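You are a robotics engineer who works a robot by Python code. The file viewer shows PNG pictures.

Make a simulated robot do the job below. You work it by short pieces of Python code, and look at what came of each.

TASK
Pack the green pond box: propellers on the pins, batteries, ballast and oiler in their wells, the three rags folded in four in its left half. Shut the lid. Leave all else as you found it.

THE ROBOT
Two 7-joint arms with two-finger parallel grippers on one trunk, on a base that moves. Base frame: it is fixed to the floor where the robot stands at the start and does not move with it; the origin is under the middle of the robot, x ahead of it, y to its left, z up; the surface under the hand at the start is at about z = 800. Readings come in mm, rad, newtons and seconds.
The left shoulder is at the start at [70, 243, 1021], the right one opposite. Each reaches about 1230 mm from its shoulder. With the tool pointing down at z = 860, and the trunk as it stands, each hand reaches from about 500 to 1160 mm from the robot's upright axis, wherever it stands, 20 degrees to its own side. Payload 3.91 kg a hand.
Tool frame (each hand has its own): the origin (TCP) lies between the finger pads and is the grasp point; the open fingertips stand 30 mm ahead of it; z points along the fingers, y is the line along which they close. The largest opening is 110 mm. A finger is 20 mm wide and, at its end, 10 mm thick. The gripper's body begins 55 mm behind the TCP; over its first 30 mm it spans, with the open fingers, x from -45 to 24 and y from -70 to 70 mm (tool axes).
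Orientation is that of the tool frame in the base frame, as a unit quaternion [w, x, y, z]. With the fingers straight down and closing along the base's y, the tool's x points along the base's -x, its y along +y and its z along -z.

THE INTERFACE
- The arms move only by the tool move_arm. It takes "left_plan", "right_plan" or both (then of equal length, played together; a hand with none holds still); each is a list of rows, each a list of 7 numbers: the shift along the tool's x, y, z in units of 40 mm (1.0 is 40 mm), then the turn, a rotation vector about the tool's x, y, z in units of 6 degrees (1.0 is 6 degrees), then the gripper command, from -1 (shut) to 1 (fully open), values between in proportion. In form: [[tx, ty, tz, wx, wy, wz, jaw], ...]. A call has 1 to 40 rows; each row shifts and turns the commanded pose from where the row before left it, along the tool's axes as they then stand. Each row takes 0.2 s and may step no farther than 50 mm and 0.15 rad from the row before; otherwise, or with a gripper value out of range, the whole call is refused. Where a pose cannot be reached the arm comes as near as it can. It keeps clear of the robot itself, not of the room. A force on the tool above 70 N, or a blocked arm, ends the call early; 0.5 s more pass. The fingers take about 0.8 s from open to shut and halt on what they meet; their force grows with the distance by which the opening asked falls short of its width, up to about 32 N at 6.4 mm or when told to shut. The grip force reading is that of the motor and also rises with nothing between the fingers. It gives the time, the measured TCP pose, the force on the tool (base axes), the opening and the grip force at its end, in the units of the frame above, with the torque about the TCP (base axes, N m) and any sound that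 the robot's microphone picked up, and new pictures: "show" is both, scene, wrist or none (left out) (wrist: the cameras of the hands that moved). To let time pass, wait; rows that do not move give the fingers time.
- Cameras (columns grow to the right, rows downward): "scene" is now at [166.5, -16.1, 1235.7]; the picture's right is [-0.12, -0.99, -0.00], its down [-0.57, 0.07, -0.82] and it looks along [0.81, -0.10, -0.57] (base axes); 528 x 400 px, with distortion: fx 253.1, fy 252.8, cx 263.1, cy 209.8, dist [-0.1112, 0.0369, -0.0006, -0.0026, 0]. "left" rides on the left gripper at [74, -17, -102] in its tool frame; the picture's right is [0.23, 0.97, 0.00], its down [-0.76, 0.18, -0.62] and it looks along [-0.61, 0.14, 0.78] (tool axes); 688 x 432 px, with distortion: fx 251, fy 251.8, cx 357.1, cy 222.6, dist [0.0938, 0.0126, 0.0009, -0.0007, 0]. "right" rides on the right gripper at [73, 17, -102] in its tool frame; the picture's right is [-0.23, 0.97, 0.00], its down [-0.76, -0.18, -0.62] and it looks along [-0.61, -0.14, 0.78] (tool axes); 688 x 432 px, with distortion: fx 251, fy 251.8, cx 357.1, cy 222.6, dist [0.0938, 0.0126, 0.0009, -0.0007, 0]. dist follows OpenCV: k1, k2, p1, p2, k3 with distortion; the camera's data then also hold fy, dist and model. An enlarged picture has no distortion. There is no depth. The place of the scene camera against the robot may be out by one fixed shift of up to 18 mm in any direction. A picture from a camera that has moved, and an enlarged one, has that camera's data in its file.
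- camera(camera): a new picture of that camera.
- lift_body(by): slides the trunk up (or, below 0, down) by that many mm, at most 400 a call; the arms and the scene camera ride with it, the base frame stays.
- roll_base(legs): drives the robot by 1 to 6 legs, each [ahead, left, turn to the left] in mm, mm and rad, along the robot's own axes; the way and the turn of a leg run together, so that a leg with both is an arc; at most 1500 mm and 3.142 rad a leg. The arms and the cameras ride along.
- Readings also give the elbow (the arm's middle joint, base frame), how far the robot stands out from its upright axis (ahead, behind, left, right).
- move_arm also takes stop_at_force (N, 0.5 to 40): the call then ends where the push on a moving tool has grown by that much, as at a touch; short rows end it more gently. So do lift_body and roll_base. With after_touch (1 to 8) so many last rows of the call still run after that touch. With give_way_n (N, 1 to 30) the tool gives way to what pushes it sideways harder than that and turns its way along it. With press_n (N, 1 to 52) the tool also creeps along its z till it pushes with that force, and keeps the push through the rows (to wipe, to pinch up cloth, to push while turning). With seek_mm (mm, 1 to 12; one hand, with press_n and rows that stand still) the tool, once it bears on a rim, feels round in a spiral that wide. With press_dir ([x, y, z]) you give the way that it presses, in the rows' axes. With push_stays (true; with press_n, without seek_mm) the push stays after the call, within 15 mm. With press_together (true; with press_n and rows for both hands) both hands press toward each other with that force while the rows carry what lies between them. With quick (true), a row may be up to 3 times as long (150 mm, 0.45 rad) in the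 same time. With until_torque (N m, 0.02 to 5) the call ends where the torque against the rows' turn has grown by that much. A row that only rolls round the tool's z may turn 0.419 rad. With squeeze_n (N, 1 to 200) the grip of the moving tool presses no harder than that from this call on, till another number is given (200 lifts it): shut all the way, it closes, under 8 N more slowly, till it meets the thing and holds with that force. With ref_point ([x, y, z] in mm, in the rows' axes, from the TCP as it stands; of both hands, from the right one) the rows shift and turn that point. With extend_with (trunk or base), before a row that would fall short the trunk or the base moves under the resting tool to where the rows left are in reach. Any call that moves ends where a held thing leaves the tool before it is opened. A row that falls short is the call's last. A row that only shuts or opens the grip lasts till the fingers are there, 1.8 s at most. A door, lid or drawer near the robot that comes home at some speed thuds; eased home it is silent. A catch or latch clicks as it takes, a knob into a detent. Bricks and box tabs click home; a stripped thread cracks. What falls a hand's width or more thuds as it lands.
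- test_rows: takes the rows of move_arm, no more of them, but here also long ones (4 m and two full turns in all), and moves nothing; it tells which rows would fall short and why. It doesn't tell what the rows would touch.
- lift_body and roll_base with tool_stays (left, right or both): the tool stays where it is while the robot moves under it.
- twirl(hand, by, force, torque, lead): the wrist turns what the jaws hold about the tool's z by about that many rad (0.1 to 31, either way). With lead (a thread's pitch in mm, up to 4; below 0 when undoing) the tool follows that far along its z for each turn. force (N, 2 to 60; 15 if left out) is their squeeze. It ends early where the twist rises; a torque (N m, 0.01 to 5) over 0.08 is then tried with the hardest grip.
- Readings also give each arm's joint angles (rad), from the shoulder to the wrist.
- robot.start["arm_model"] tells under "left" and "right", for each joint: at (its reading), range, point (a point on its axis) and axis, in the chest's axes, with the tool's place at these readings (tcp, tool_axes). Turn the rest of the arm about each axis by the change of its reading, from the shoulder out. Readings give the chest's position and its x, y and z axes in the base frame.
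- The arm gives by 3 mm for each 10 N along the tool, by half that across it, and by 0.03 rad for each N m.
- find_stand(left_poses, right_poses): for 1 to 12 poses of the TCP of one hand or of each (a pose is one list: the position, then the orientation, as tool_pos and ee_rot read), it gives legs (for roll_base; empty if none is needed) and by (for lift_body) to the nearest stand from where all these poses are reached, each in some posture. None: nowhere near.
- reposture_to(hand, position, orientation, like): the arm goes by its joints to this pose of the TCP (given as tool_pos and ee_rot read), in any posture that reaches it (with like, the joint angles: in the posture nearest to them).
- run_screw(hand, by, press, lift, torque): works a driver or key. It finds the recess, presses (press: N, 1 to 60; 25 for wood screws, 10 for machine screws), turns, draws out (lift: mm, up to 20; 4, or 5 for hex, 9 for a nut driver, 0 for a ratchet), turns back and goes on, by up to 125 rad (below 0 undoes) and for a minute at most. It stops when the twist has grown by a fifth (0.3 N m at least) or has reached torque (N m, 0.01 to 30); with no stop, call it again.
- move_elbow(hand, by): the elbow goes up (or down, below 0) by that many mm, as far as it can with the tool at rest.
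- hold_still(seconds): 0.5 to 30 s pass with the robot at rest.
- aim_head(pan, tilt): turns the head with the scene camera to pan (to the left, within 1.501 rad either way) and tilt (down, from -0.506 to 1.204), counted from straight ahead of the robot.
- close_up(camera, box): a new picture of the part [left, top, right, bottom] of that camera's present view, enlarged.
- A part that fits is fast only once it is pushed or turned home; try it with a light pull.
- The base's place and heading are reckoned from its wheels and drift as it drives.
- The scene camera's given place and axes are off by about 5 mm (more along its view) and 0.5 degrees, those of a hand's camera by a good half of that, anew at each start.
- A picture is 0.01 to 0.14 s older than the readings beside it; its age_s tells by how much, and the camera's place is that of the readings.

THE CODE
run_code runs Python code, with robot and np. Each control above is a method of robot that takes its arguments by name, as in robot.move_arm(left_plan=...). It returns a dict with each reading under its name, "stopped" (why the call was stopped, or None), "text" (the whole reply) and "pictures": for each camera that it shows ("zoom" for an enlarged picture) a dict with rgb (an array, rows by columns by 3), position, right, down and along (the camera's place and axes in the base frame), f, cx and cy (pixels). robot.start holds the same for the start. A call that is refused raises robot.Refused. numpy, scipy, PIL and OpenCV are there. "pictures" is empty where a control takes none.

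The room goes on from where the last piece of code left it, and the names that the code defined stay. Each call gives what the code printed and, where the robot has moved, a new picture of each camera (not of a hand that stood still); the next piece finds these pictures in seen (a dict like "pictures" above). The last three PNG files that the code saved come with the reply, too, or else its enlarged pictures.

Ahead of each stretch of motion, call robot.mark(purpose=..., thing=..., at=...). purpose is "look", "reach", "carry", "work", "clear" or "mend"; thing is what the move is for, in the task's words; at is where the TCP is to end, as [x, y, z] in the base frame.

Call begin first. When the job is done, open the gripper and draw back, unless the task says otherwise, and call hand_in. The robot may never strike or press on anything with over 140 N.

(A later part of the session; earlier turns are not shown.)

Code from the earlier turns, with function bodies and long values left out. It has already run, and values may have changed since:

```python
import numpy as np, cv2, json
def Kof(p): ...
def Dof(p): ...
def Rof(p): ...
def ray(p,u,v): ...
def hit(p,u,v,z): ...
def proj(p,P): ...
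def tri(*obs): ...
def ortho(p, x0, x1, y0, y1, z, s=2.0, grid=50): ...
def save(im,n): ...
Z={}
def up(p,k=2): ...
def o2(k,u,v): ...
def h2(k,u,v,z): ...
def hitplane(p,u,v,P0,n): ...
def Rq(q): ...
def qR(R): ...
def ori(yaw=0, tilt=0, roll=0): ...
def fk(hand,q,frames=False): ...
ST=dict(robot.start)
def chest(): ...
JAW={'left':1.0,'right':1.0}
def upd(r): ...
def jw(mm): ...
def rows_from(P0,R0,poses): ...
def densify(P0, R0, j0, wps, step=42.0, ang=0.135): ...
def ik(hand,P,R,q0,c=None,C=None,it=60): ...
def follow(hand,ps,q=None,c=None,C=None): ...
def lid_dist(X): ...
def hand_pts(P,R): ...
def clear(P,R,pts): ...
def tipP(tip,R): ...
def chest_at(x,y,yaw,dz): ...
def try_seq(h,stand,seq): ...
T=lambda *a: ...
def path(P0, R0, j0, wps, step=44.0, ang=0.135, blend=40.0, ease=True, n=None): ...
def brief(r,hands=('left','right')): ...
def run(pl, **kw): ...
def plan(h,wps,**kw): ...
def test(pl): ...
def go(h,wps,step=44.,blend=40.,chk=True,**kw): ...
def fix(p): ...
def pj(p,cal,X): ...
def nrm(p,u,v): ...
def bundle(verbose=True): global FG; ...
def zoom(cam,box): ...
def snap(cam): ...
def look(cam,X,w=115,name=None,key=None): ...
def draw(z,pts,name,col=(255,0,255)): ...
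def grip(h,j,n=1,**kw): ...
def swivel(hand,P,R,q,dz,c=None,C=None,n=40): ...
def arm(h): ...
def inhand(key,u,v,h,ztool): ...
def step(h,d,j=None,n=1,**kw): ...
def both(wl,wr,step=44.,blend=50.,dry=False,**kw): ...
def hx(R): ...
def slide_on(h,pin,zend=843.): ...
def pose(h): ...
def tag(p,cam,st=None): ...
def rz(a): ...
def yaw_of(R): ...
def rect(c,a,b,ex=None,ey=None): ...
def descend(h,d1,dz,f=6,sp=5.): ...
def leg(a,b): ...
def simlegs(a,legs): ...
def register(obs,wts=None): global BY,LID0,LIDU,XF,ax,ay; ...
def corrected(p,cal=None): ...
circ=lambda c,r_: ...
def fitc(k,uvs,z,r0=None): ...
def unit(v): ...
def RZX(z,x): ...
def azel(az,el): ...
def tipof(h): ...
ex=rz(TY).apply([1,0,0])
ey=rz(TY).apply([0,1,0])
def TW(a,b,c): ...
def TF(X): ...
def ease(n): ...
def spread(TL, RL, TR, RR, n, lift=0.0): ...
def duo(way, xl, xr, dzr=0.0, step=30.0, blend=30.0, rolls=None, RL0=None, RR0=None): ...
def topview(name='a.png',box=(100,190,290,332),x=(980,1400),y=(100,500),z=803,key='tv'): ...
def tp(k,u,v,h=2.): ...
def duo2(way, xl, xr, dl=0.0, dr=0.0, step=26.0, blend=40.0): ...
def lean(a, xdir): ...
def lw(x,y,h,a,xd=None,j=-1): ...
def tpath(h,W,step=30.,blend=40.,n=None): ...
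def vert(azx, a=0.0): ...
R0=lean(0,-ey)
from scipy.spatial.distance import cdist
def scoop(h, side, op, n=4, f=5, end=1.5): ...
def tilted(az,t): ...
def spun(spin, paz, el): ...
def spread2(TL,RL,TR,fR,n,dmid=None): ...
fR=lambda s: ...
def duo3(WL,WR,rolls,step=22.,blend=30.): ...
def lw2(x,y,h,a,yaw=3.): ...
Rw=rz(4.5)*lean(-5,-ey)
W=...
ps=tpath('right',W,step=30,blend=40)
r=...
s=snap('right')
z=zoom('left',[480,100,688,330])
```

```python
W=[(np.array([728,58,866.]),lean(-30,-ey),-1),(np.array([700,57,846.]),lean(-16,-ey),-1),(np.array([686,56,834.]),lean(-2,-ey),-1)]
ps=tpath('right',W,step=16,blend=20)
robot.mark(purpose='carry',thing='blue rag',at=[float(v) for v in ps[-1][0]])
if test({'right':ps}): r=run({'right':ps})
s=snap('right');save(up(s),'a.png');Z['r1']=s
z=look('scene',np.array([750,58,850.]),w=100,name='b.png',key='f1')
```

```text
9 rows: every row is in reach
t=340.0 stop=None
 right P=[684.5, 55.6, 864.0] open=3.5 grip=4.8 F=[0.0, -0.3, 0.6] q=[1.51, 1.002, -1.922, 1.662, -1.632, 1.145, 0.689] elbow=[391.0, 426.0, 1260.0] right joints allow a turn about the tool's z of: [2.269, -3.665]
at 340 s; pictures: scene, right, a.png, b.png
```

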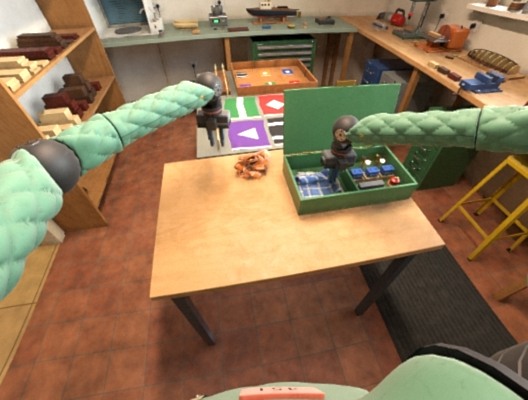

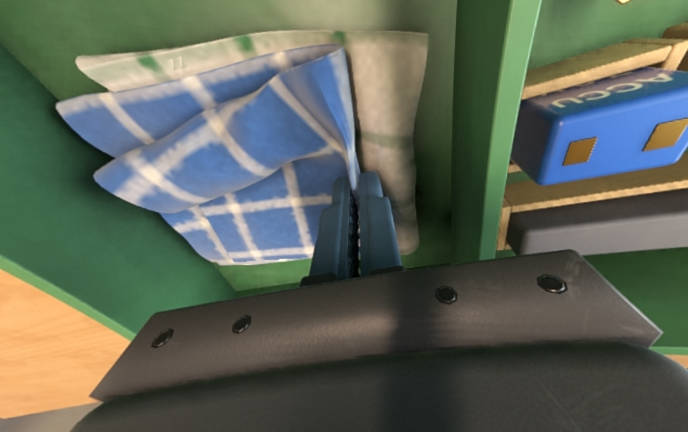

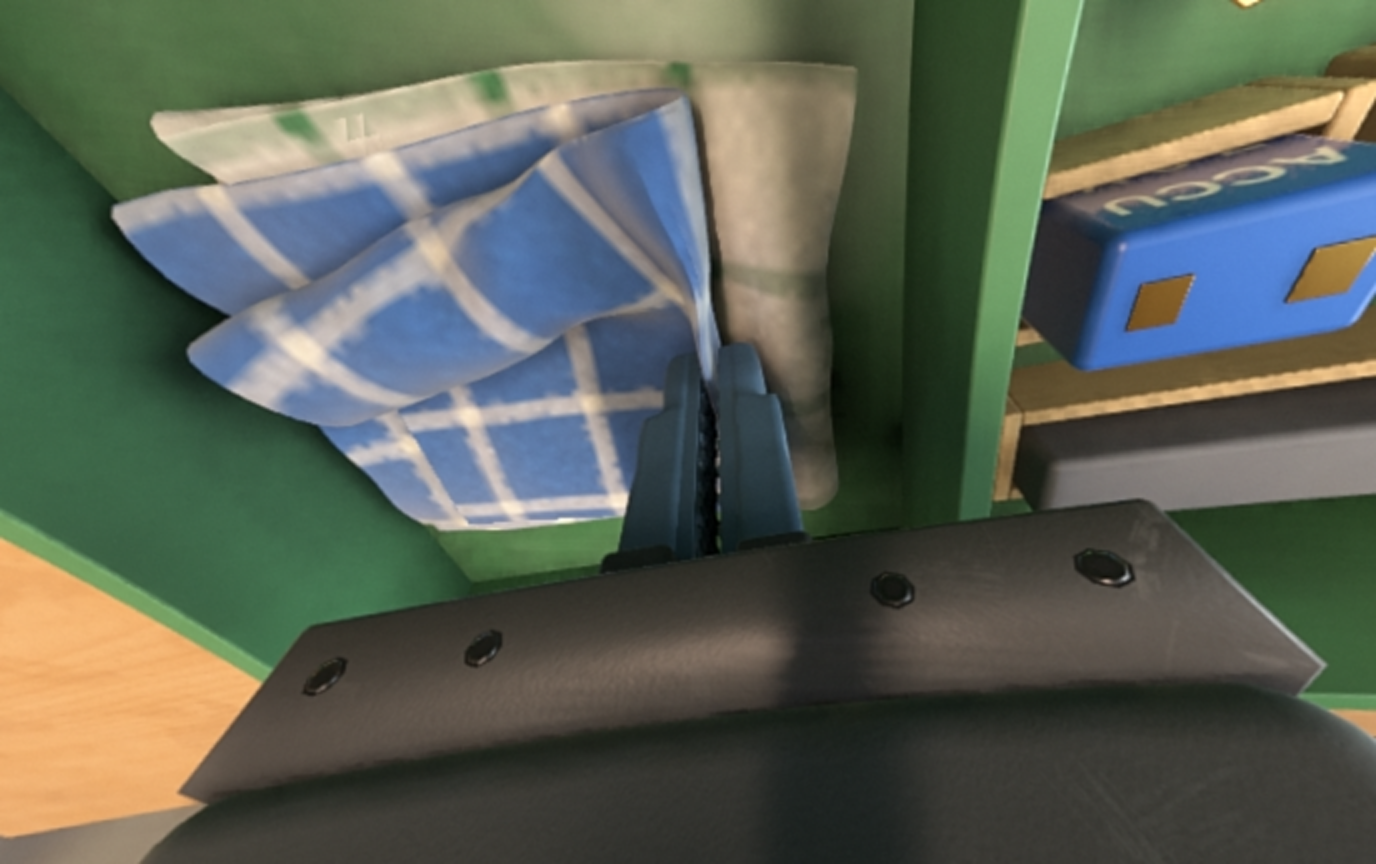

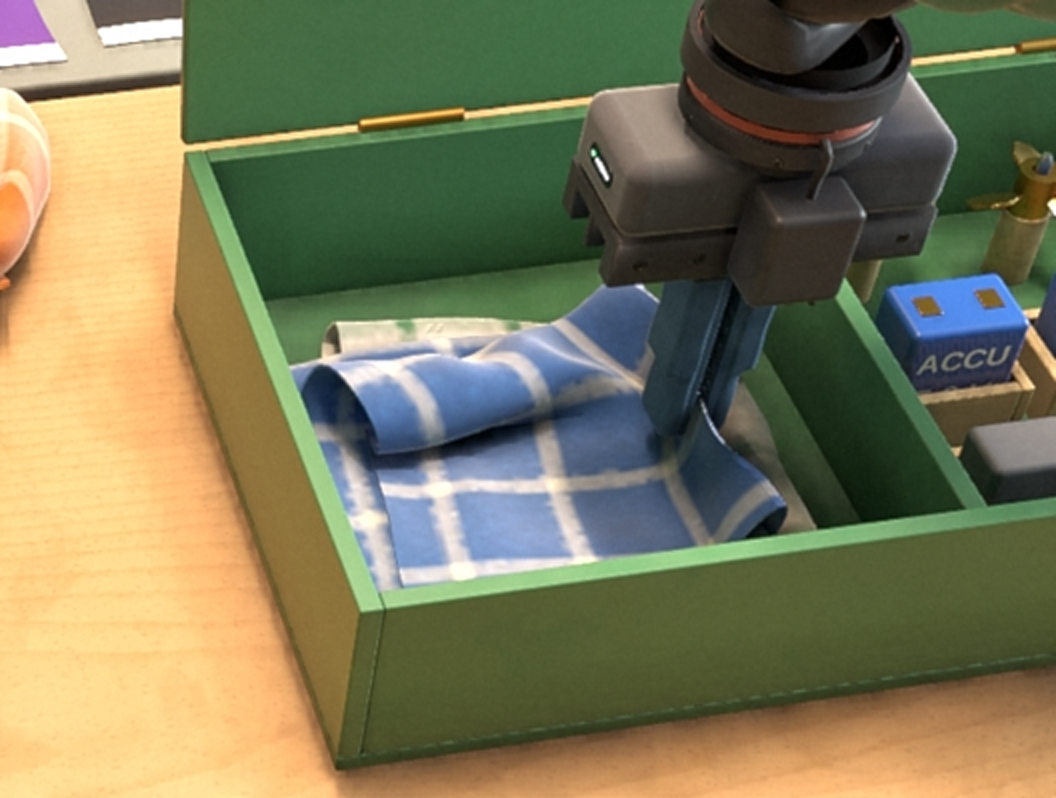

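```python
r=go('right',[(tipP(np.array([672,55,834.]),R0),R0,-1)],step=10)
robot.mark(purpose='clear',thing='blue rag',at=[740,50,925])
r=grip('right',jw(20))
W=[(np.array([670,55,870.]),R0,jw(20)),(np.array([700,52,895.]),R0,jw(14)),(np.array([745,50,895.]),R0,jw(10))]
ps=tpath('right',W,step=26,blend=20)
if test({'right':ps}): r=run({'right':ps})
s=snap('right');save(up(s),'a.png');Z['r1']=s
z=look('scene',np.array([745,58,835.]),w=76,name='b.png',key='f1')
```

```text
3 rows: every row is in reach
t=341.1 stop=None
 right P=[671.8, 55.3, 863.4] open=3.5 grip=5.2 F=[0.3, -0.3, 0.4] q=[1.513, 1.009, -1.927, 1.655, -1.644, 1.162, 0.682] elbow=[388.0, 428.0, 1261.0] right joints allow a turn about the tool's z of: [2.269, -3.665]
t=342.0 stop=None
 right P=[672.1, 55.0, 863.4] open=20.3 grip=0.0 F=[-0.2, -0.2, 0.3] q=[1.513, 1.007, -1.925, 1.653, -1.642, 1.162, 0.681] elbow=[389.0, 428.0, 1261.0] right joints allow a turn about the tool's z of: [2.269, -3.665]
6 rows: every row is in reach
t=343.7 stop=None
 right P=[744.8, 49.8, 925.5] open=10.5 grip=0.1 F=[-0.1, 0.0, 0.5] q=[1.592, 0.941, -1.916, 1.716, -1.623, 1.237, 0.806] elbow=[414.0, 400.0, 1288.0] right joints allow a turn about the tool's z of: [2.094, -3.665]
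at 344 s; pictures: scene, right, a.png, b.png
```

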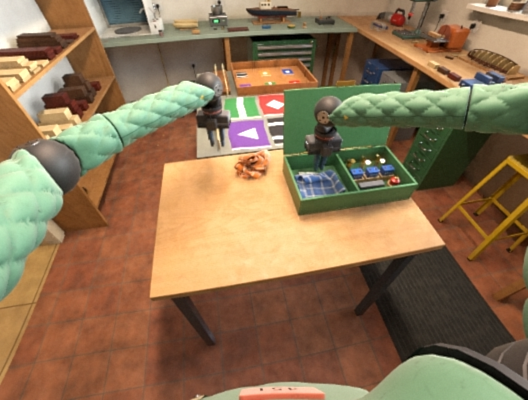

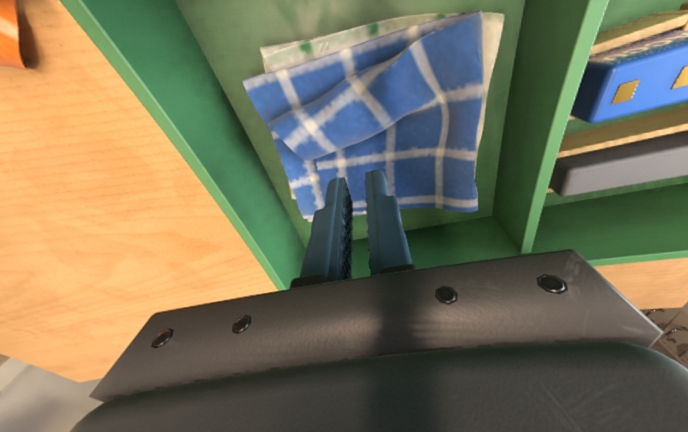

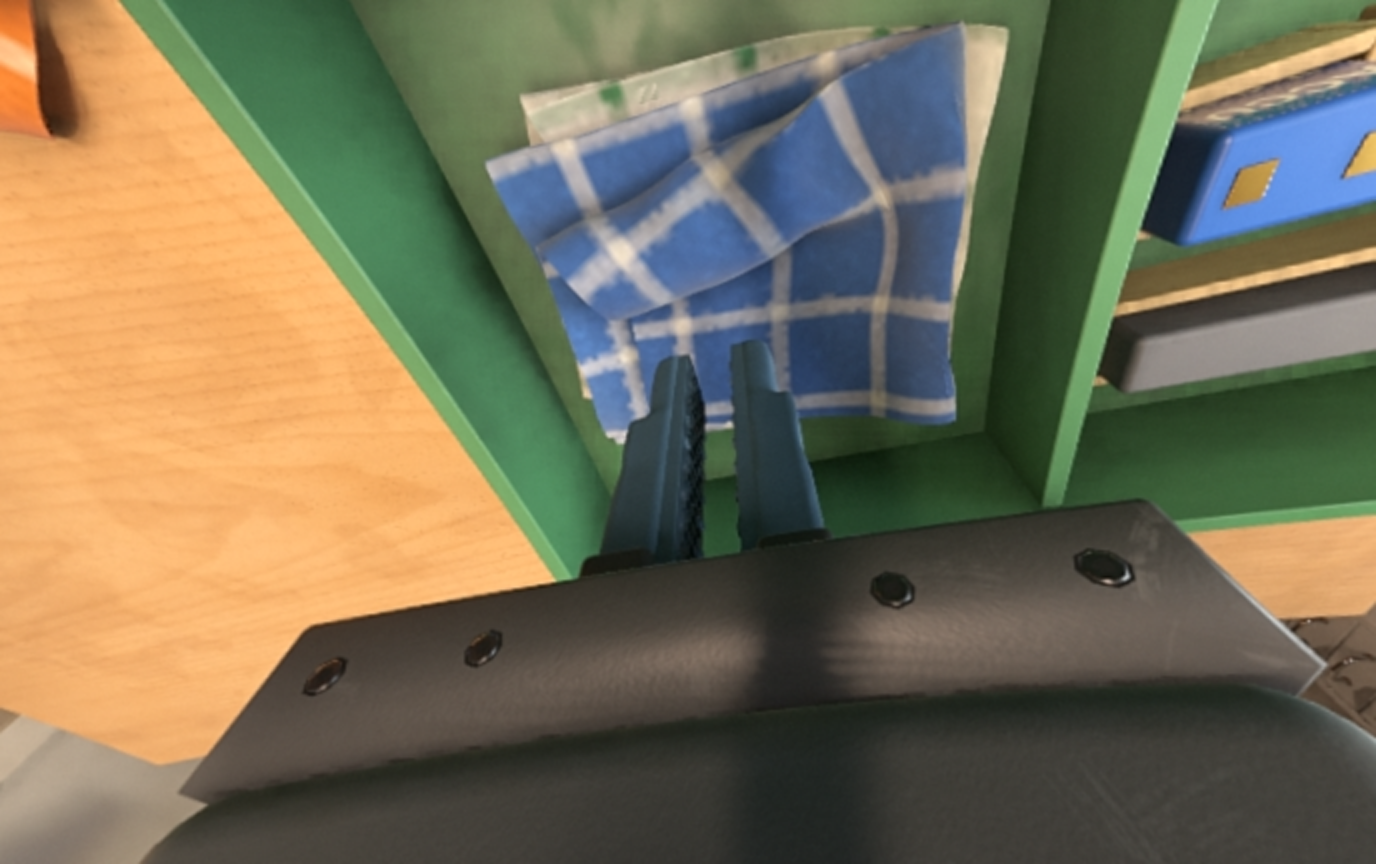

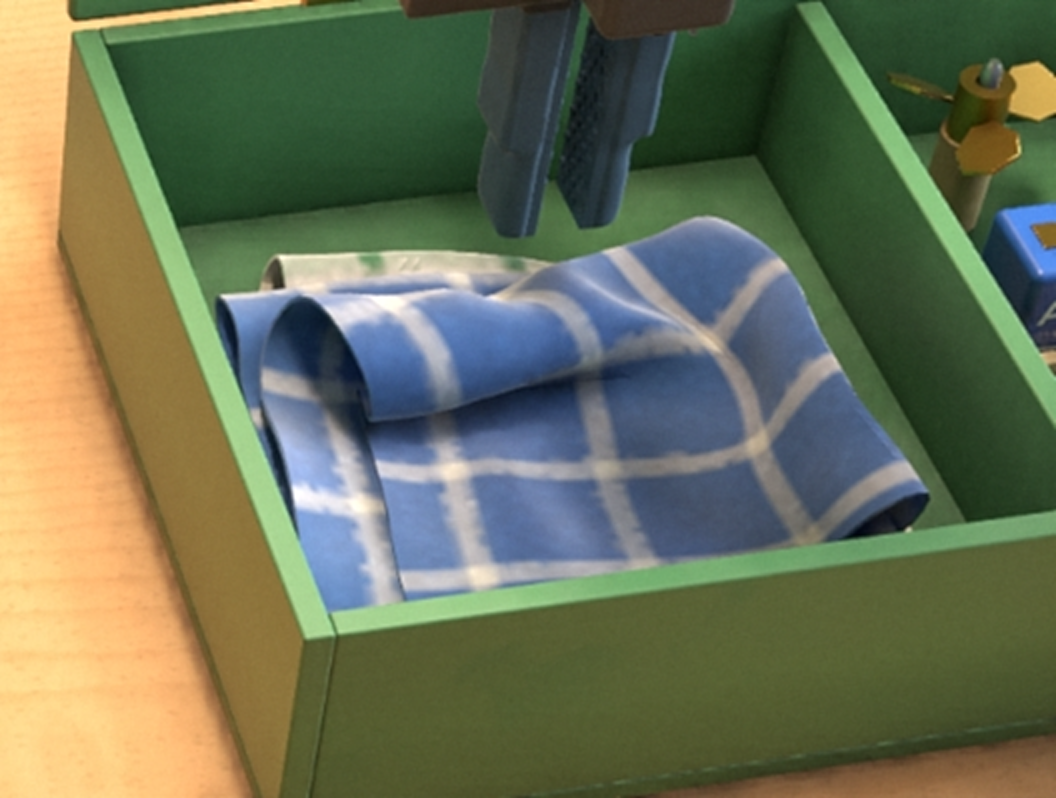

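```python
z=zoom('right',[255,110,375,240]);save(up(z),'a.png');Z['r2']=z
for n,a,b in[('L1 stripe',('f1',455,468),('r1',682,326)),('L2 stripe',('f1',362,503),('r1',626,355)),('L1 s2',('f1',604,467),('r1',779,313)),('roll',('f1',424,340),('r1',622,250)),('L3 far',('f1',218,297),('r1',487,162))]:
    X,e=T(a,b);print(n,np.round(X,1),e)
for n,uv in[('L1 hem',(378,470)),('L1 hem',(401,580)),('L2 hem',(294,497)),('L2 hem',(263,380))]: print(n,np.round(h2('f1',*uv,817),1))
for n,uv in[('L1 hem',(635,330)),('L2 hem',(580,368)),('L2 corner',(608,437))]: print(n,np.round(h2('r1',*uv,817),1))
print('wall',np.round(h2('r1',580,575,880),1),np.round(h2('r1',375,285,880),1),np.round(h2('f1',335,617,880),1))
```

```text
L1 stripe [762.8  65.6 820.6] [0.1, 0.1]
L2 stripe [790.8  75.3 820.1] [0.2, 0.2]
L1 s2 [720.9  67.8 818.2] [0.5, 0.5]
roll [770.4  28.6 837. ] [5.5, 5.5]
L3 far [814.9  -4.6 826.4] [0.5, 0.5]
L1 hem [782.7  60.2 817. ]
L1 hem [786.1 102.  817. ]
L2 hem [807.8  67.7 817. ]
L2 hem [806.6  20.8 817. ]
L1 hem [784.2  65.7 817. ]
L2 hem [814.5  80.  817. ]
L2 corner [813.7 121.1 817. ]
wall [824.7 150.2 880. ] [837.  14. 880.] [826.4 170.7 880. ]
at 344 s; pictures: a.png
```

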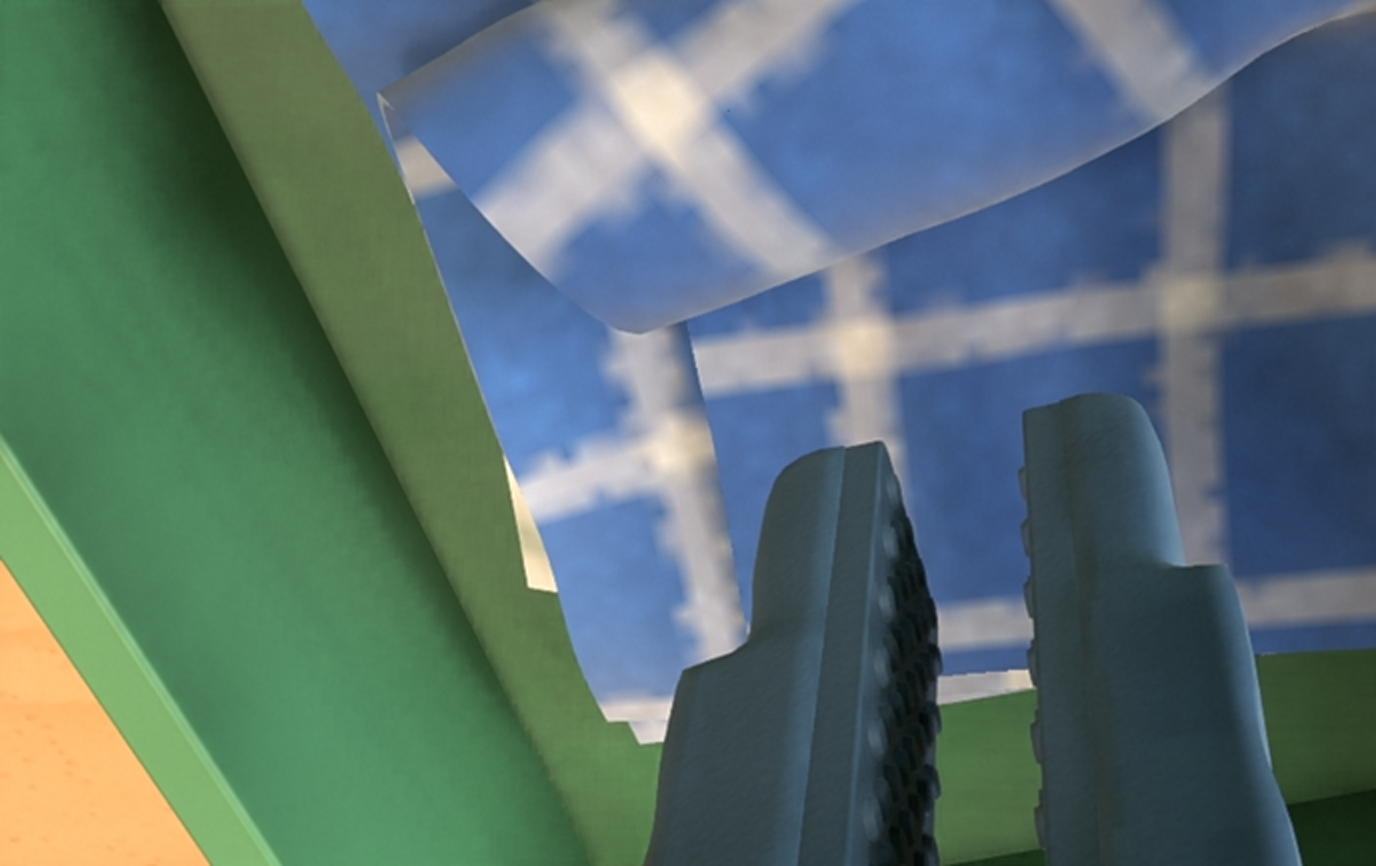

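```python
Rv=vert(-90)
tip=np.array([794.5,88,820.])
robot.mark(purpose='mend',thing='blue rag',at=[float(v) for v in tipP(tip,Rv)])
r=go('right',[(tipP(tip+[-4,-2,45],Rv),Rv,jw(23)),(tipP(tip,Rv),Rv,jw(23))],step=26,blend=20)
j=JAW['right']
r=upd(robot.move_arm(right_plan=[[0,0,0,0,0,0,j]]*4,press_n=5));brief(r,['right']);print(tipof('right'))
z=zoom('right',[260,100,440,260]);save(up(z),'a.png')
z=look('scene',np.array([745,58,835.]),w=76,name='b.png',key='f1')
```

```text
6 rows: every row is in reach
t=345.4 stop=None
 right P=[794.9, 87.2, 850.2] open=23.4 grip=0.0 F=[0.0, -0.3, 0.7] q=[1.506, 0.881, -1.951, 1.756, -1.712, 1.154, 0.995] elbow=[436.0, 380.0, 1255.0] right joints allow a turn about the tool's z of: [1.92, -3.84]
t=346.5 stop=None
 right P=[795.2, 87.1, 846.9] open=23.4 grip=0.1 F=[-0.5, -0.3, 4.6] q=[1.503, 0.88, -1.951, 1.752, -1.716, 1.15, 0.995] elbow=[437.0, 379.0, 1253.0] right joints allow a turn about the tool's z of: [1.92, -3.84]
[795.3  87.3 816.9]
at 347 s; pictures: scene, right, a.png, b.png
```

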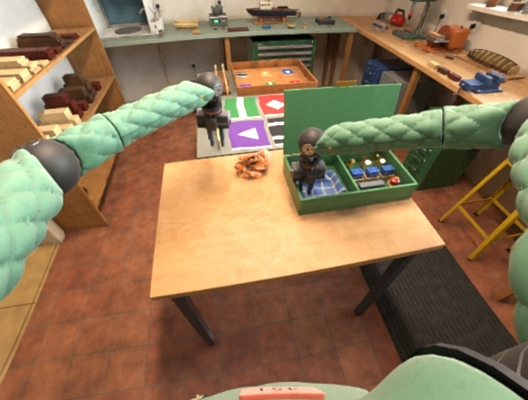

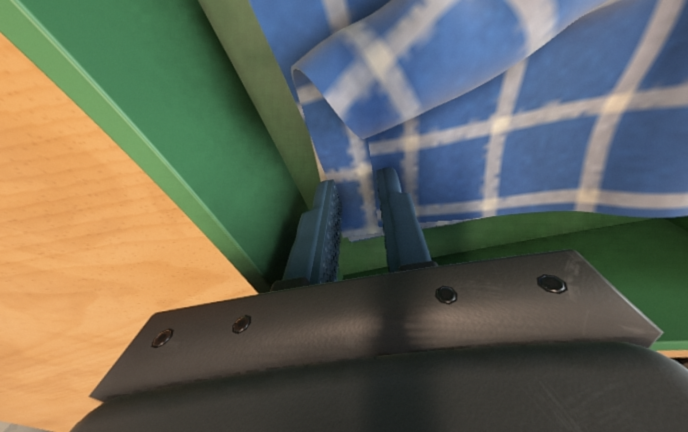

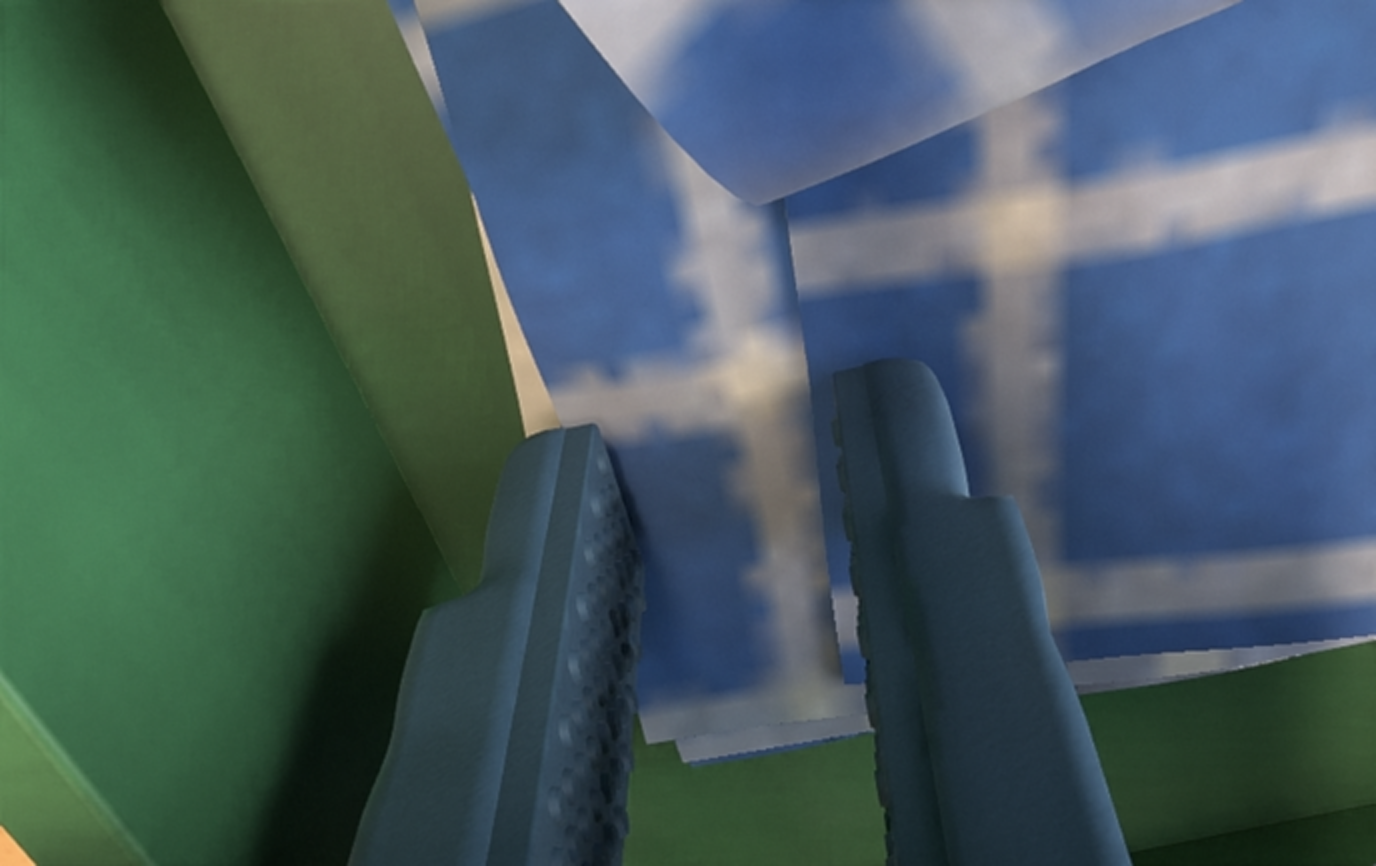

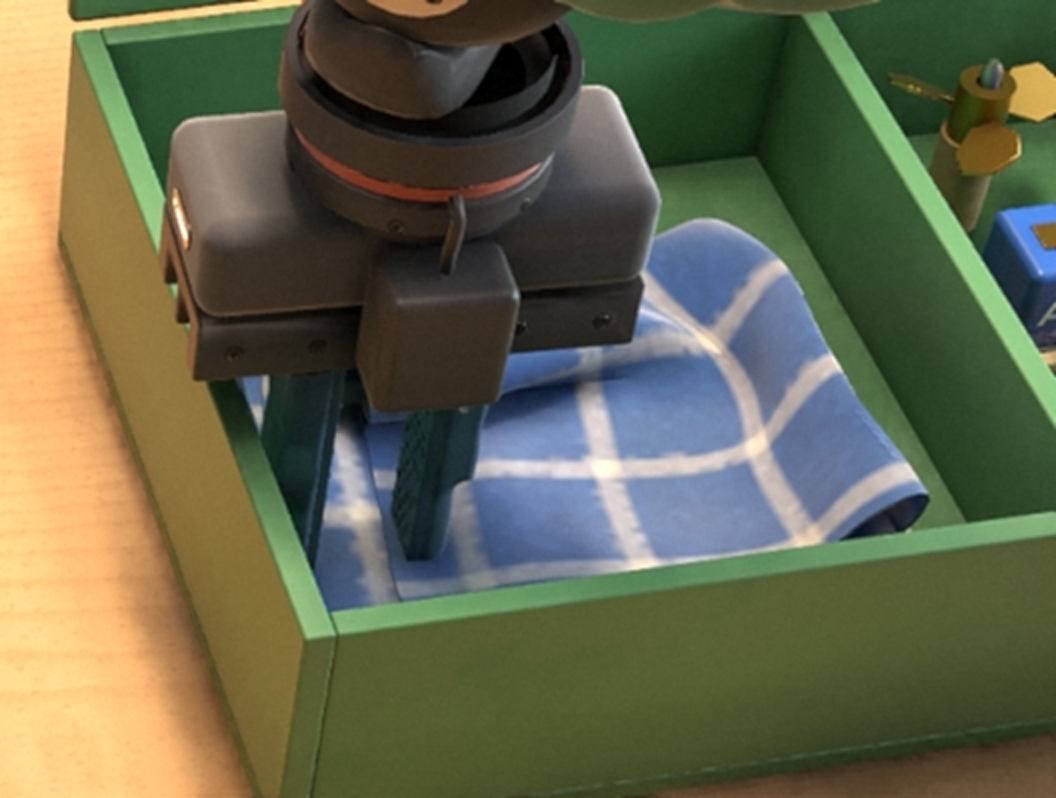

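```python
import inspect
print(JAW)
print(pose('right'), pose('left'))
```

```text
{'left': -0.4545454545454546, 'right': -0.5818181818181818}
(array([795.3,  87.3, 846.9]), Rotation.from_matrix(array([[ 0., -1., -0.],
                            [-1., -0., -0.],
                            [ 0.,  0., -1.]]))) (array([1095.6, -100.8,  954. ]), Rotation.from_matrix(array([[-0.2, -1. ,  0. ],
                            [-1. ,  0.2,  0. ],
                            [-0. ,  0. , -1. ]])))
at 347 s; pictures: none, as the robot has not moved
```

```python
z=look('right',[790,70,820],w=260,name='m_r.png',key='m_r')
z=look('scene',[740,60,820],w=130,name='m_s.png',key='m_s')
print(ST['right_force'] if 'right_force' in ST else [k for k in ST.keys()])
```

```text
['stopped', 'text', 'clock', 'left_tool_pos', 'left_ee_rot', 'left_ft_force', 'left_torque', 'left_opening', 'left_grasp_force', 'left_joint angles', 'left_elbow', 'right_tool_pos', 'right_ee_rot', 'right_ft_force', 'right_torque', 'right_opening', 'right_grasp_force', 'right_joint angles', 'right_elbow', 'trunk travel left (down, up)', 'robot x, y, heading', 'stands out', 'chest position', 'chest axes', 'head pan, tilt', 'pictures', 'arm_model', "right joints allow a turn about the tool's z of", 'left_mean force', 'right_mean force', "left joints allow a turn about the tool's z of", 'stopped in row 8 (left hand)', 'stopped in row 4 (right hand)', 'stopped in row 8 (right hand)']
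at 347 s; pictures: m_r.png, m_s.png
```

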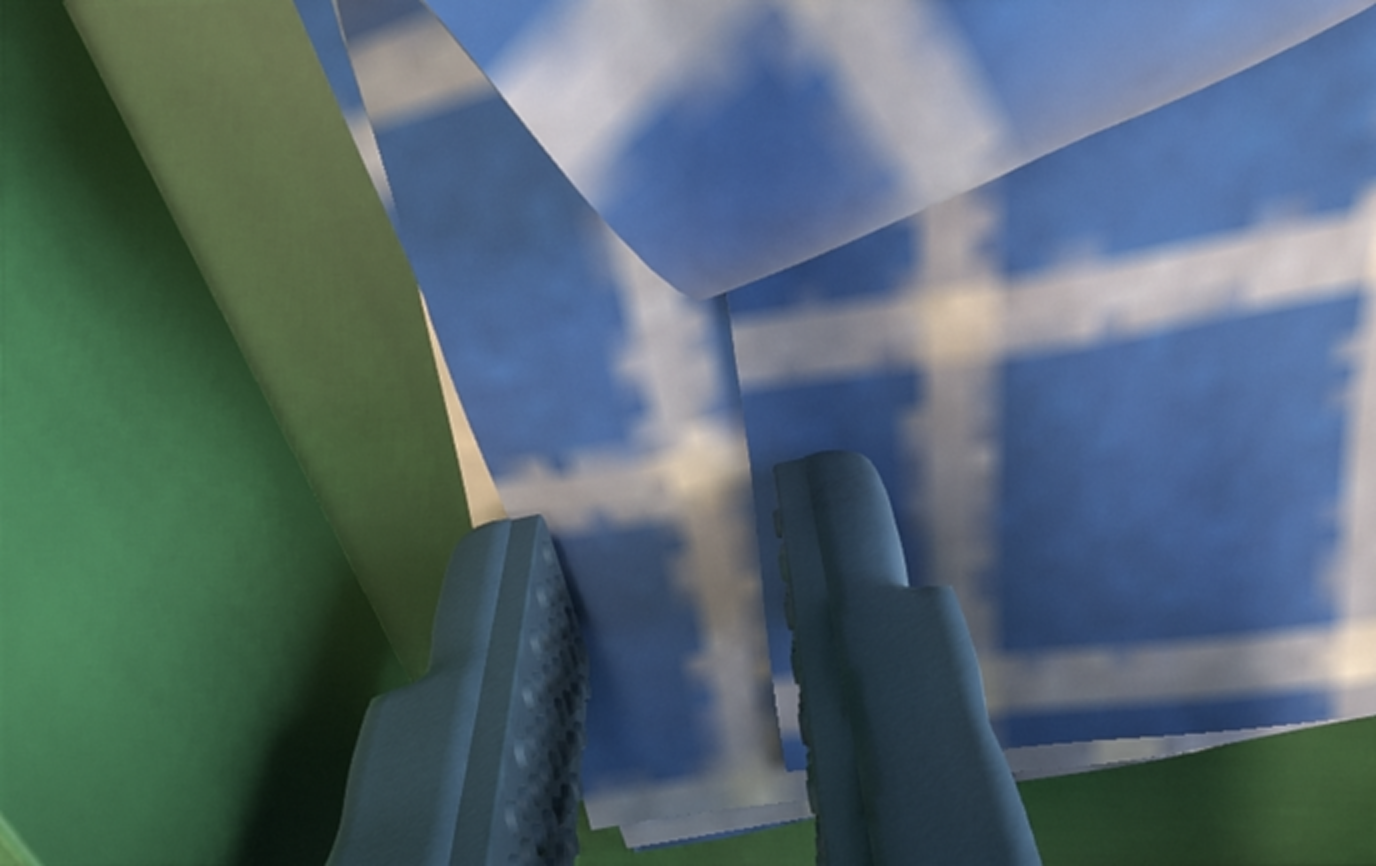

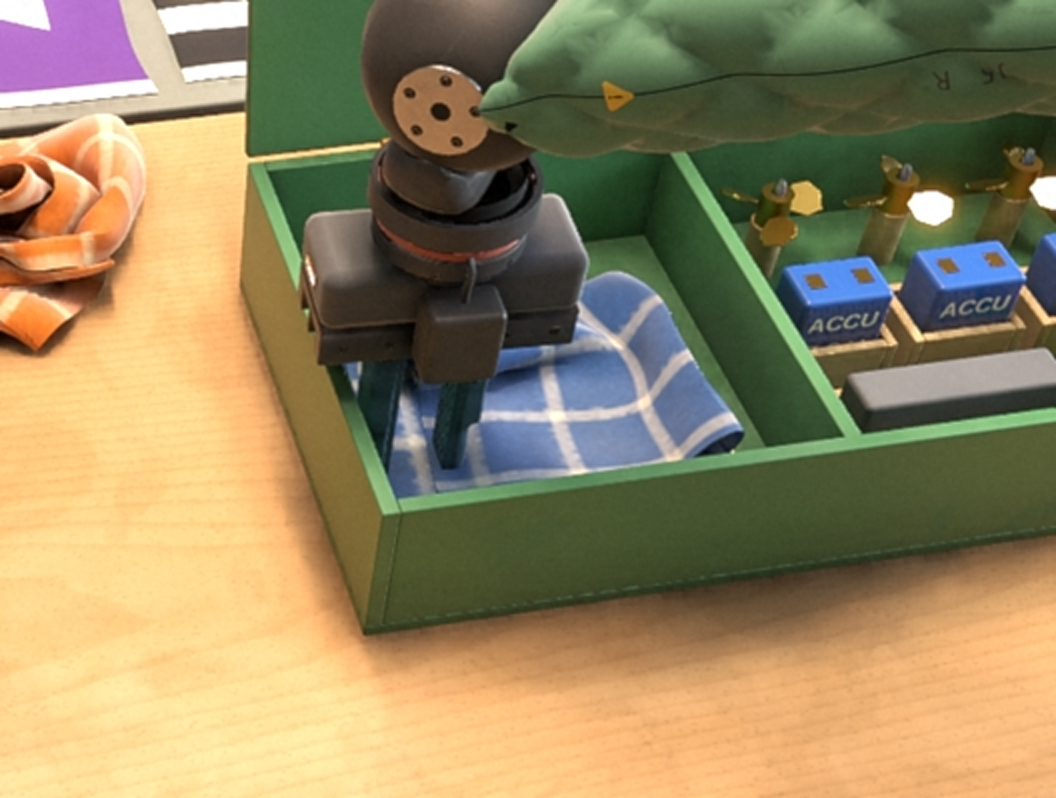

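```python
robot.mark(purpose='mend',thing='blue rag',at=[805,87,847])
rows=[[0,-9.5/3/40,0,0,0,0,jw(23-19*(i+1)/3)] for i in range(3)]+[[0,0,0,0,0,0,jw(4)]]
r=upd(robot.move_arm(right_plan=rows,press_n=4.5));JAW['right']=jw(4);brief(r,['right'])
print(tipof('right'))
z=look('right',[790,70,820],w=260,name='m_r.png',key='m_r')
z=look('scene',[740,60,820],w=130,name='m_s.png',key='m_s')
```

```text
t=347.5 stop=None
 right P=[804.5, 86.9, 846.5] open=3.1 grip=0.9 F=[-2.0, 0.6, 5.2] q=[1.499, 0.864, -1.948, 1.751, -1.716, 1.157, 1.009] elbow=[443.0, 374.0, 1252.0] right joints allow a turn about the tool's z of: [1.92, -3.84]
[804.4  87.1 816.5]
at 348 s; pictures: scene, right, m_r.png, m_s.png
```

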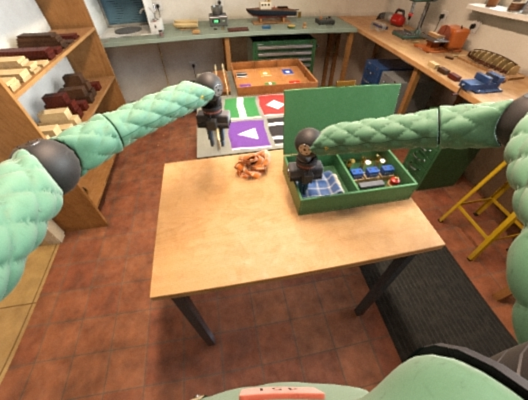

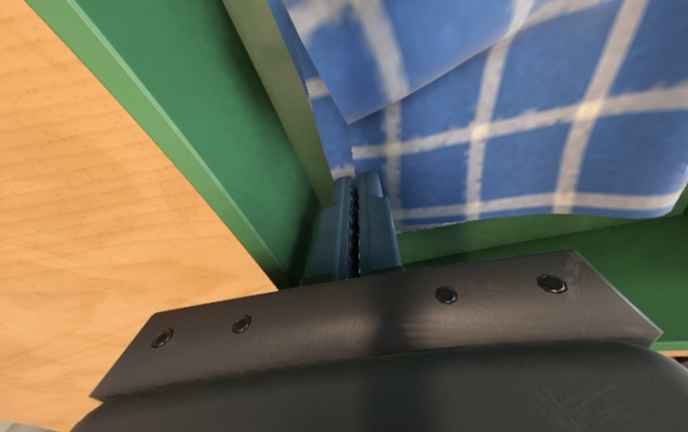

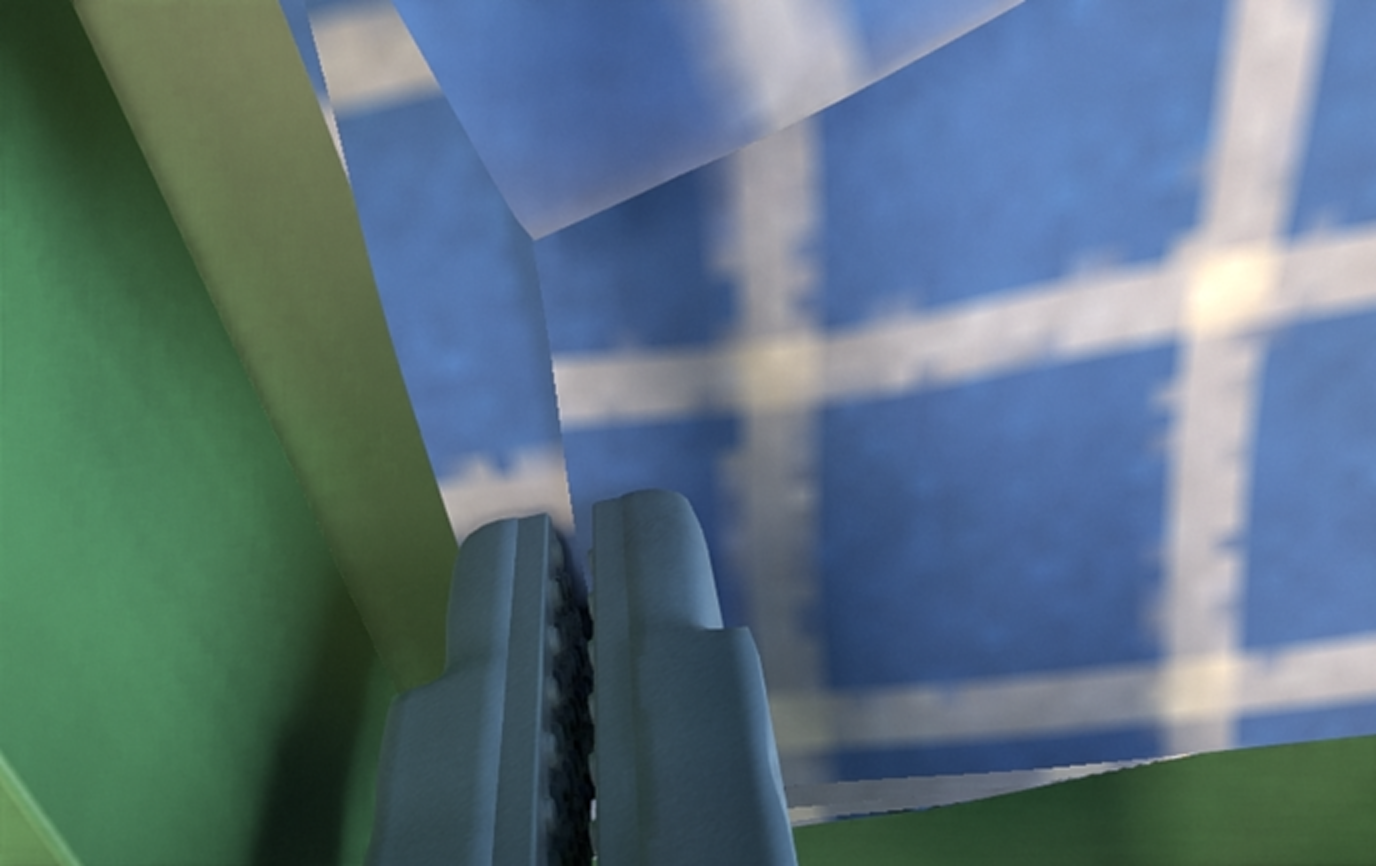

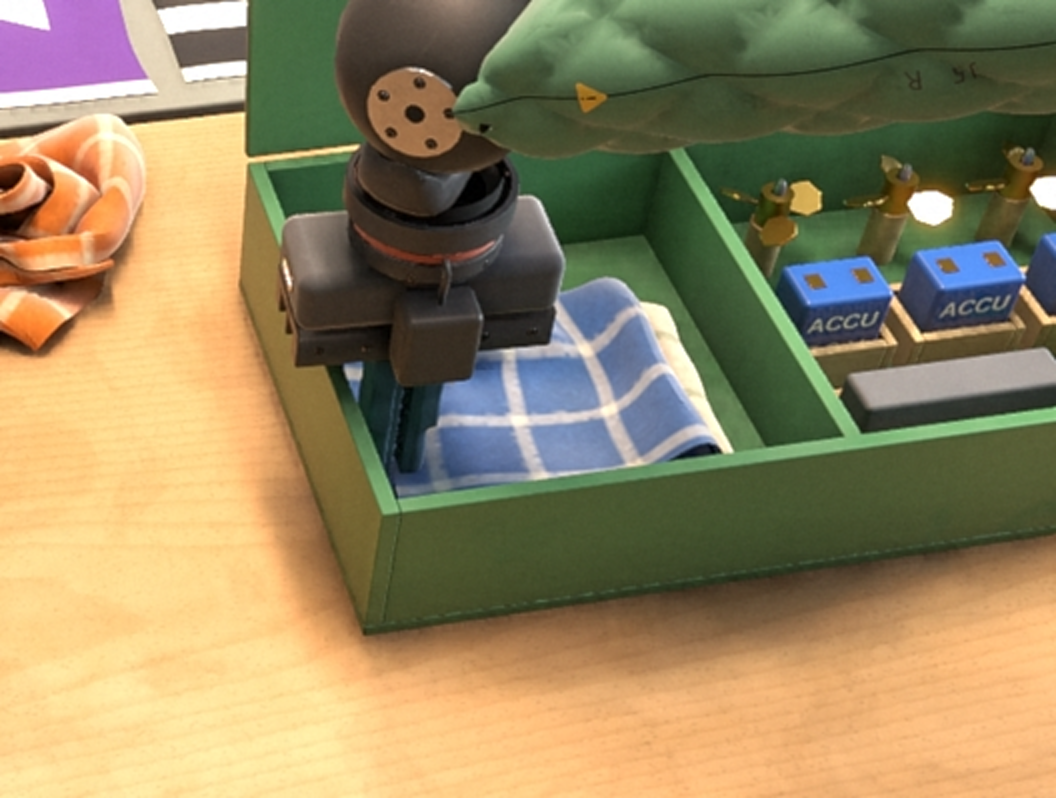

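```python
robot.mark(purpose='clear',thing='blue rag',at=[790,70,960])
Rv=pose('right')[1]
go('right',[([804,87,880],Rv,jw(4)),([790,70,960],Rv,jw(4))],step=30)
z=look('right',[745,55,820],w=400,name='m_r.png',key='m_r2')
z=look('scene',[740,60,820],w=100,name='m_s.png',key='m_s2')
```

```text
5 rows: every row is in reach
t=349.0 stop=None
 right P=[790.0, 69.9, 958.9] open=2.7 grip=0.0 F=[0.1, -0.1, 0.2] q=[1.628, 0.916, -1.901, 1.791, -1.611, 1.285, 0.956] elbow=[423.0, 390.0, 1300.0] right joints allow a turn about the tool's z of: [1.92, -3.84]
at 349 s; pictures: scene, right, m_r.png, m_s.png
```

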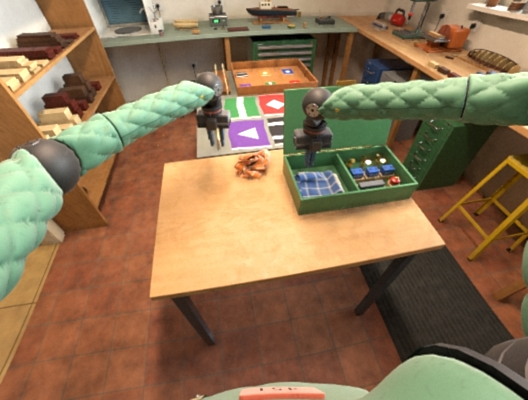

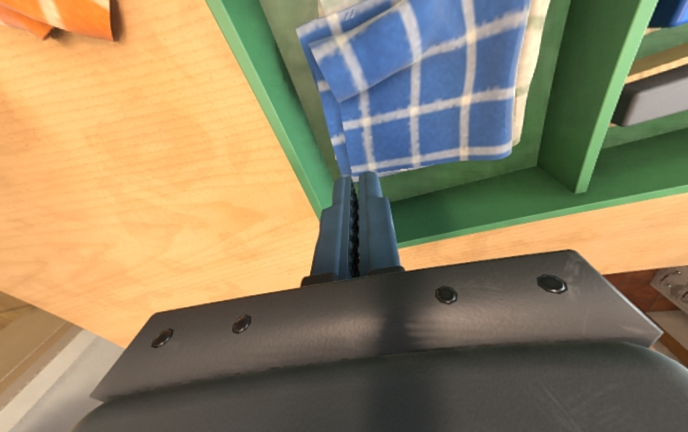

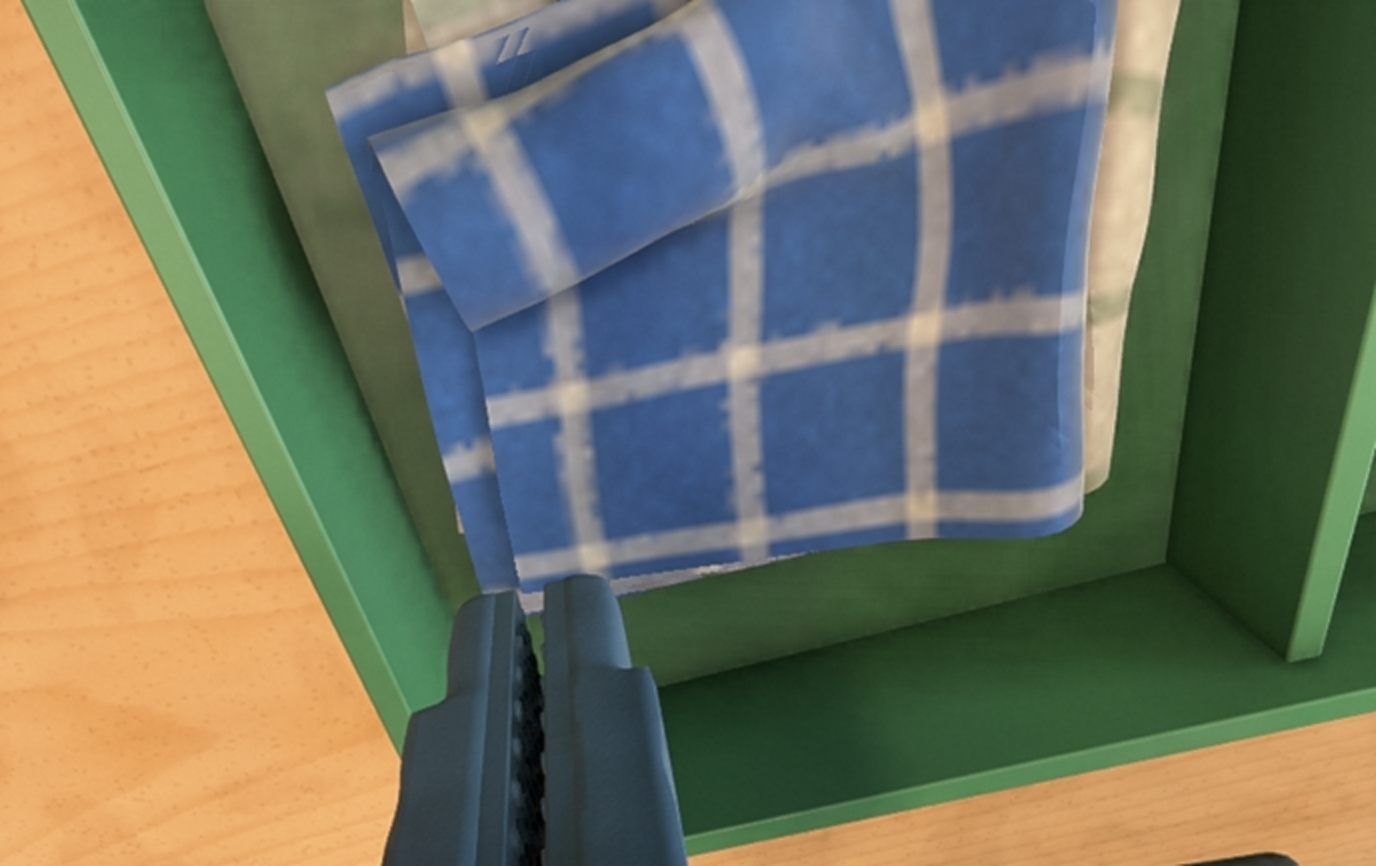

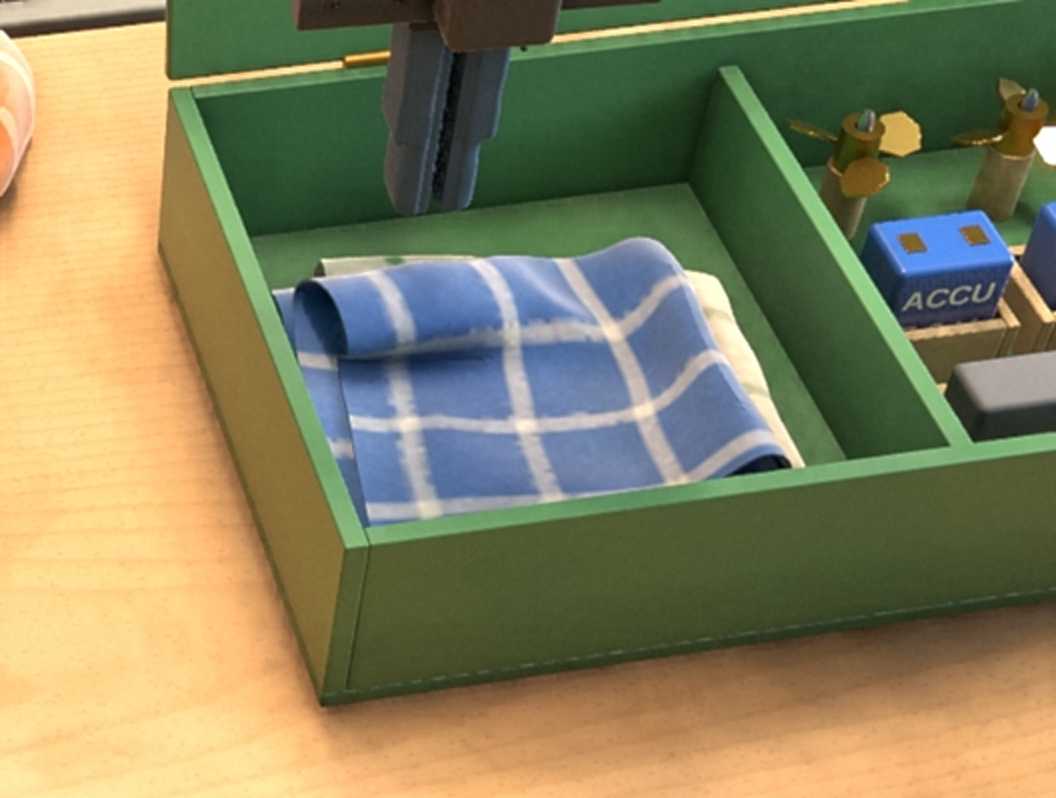

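```python
print('crease',T(('m_r2',475,328),('m_s2',345,358)))
print('loop far',T(('m_r2',370,138),('m_s2',297,290)))
for n,(u,v) in dict(lowfar=(327,92),crease=(475,328),cr2=(735,200),near=(515,575),nearR=(1082,515),farR=(1110,10)).items(): print(n,h2('m_r2',u,v,817))
z=look('scene',[975,-105,825],w=60,name='o_s.png',key='o_s')
z=look('left',[975,-105,825],w=330,name='o_l.png',key='o_l')
p=snap('right');print(proj(p,[975,-105,825]))
```

```text
crease (array([800.2,  42.8, 833.8]), [1.2, 1.2])
loop far (array([810.7,   3.8, 833.4]), [0.4, 0.4])
lowfar [819.1  -5.1 817. ]
crease [801.   46.9 817. ]
cr2 [736.7  34.2 817. ]
near [807.4 113.4 817. ]
nearR [650.3 131.1 817. ]
farR [659.3  18.  817. ]
[[-199.8 -248.7]]
at 349 s; pictures: o_s.png, o_l.png
```

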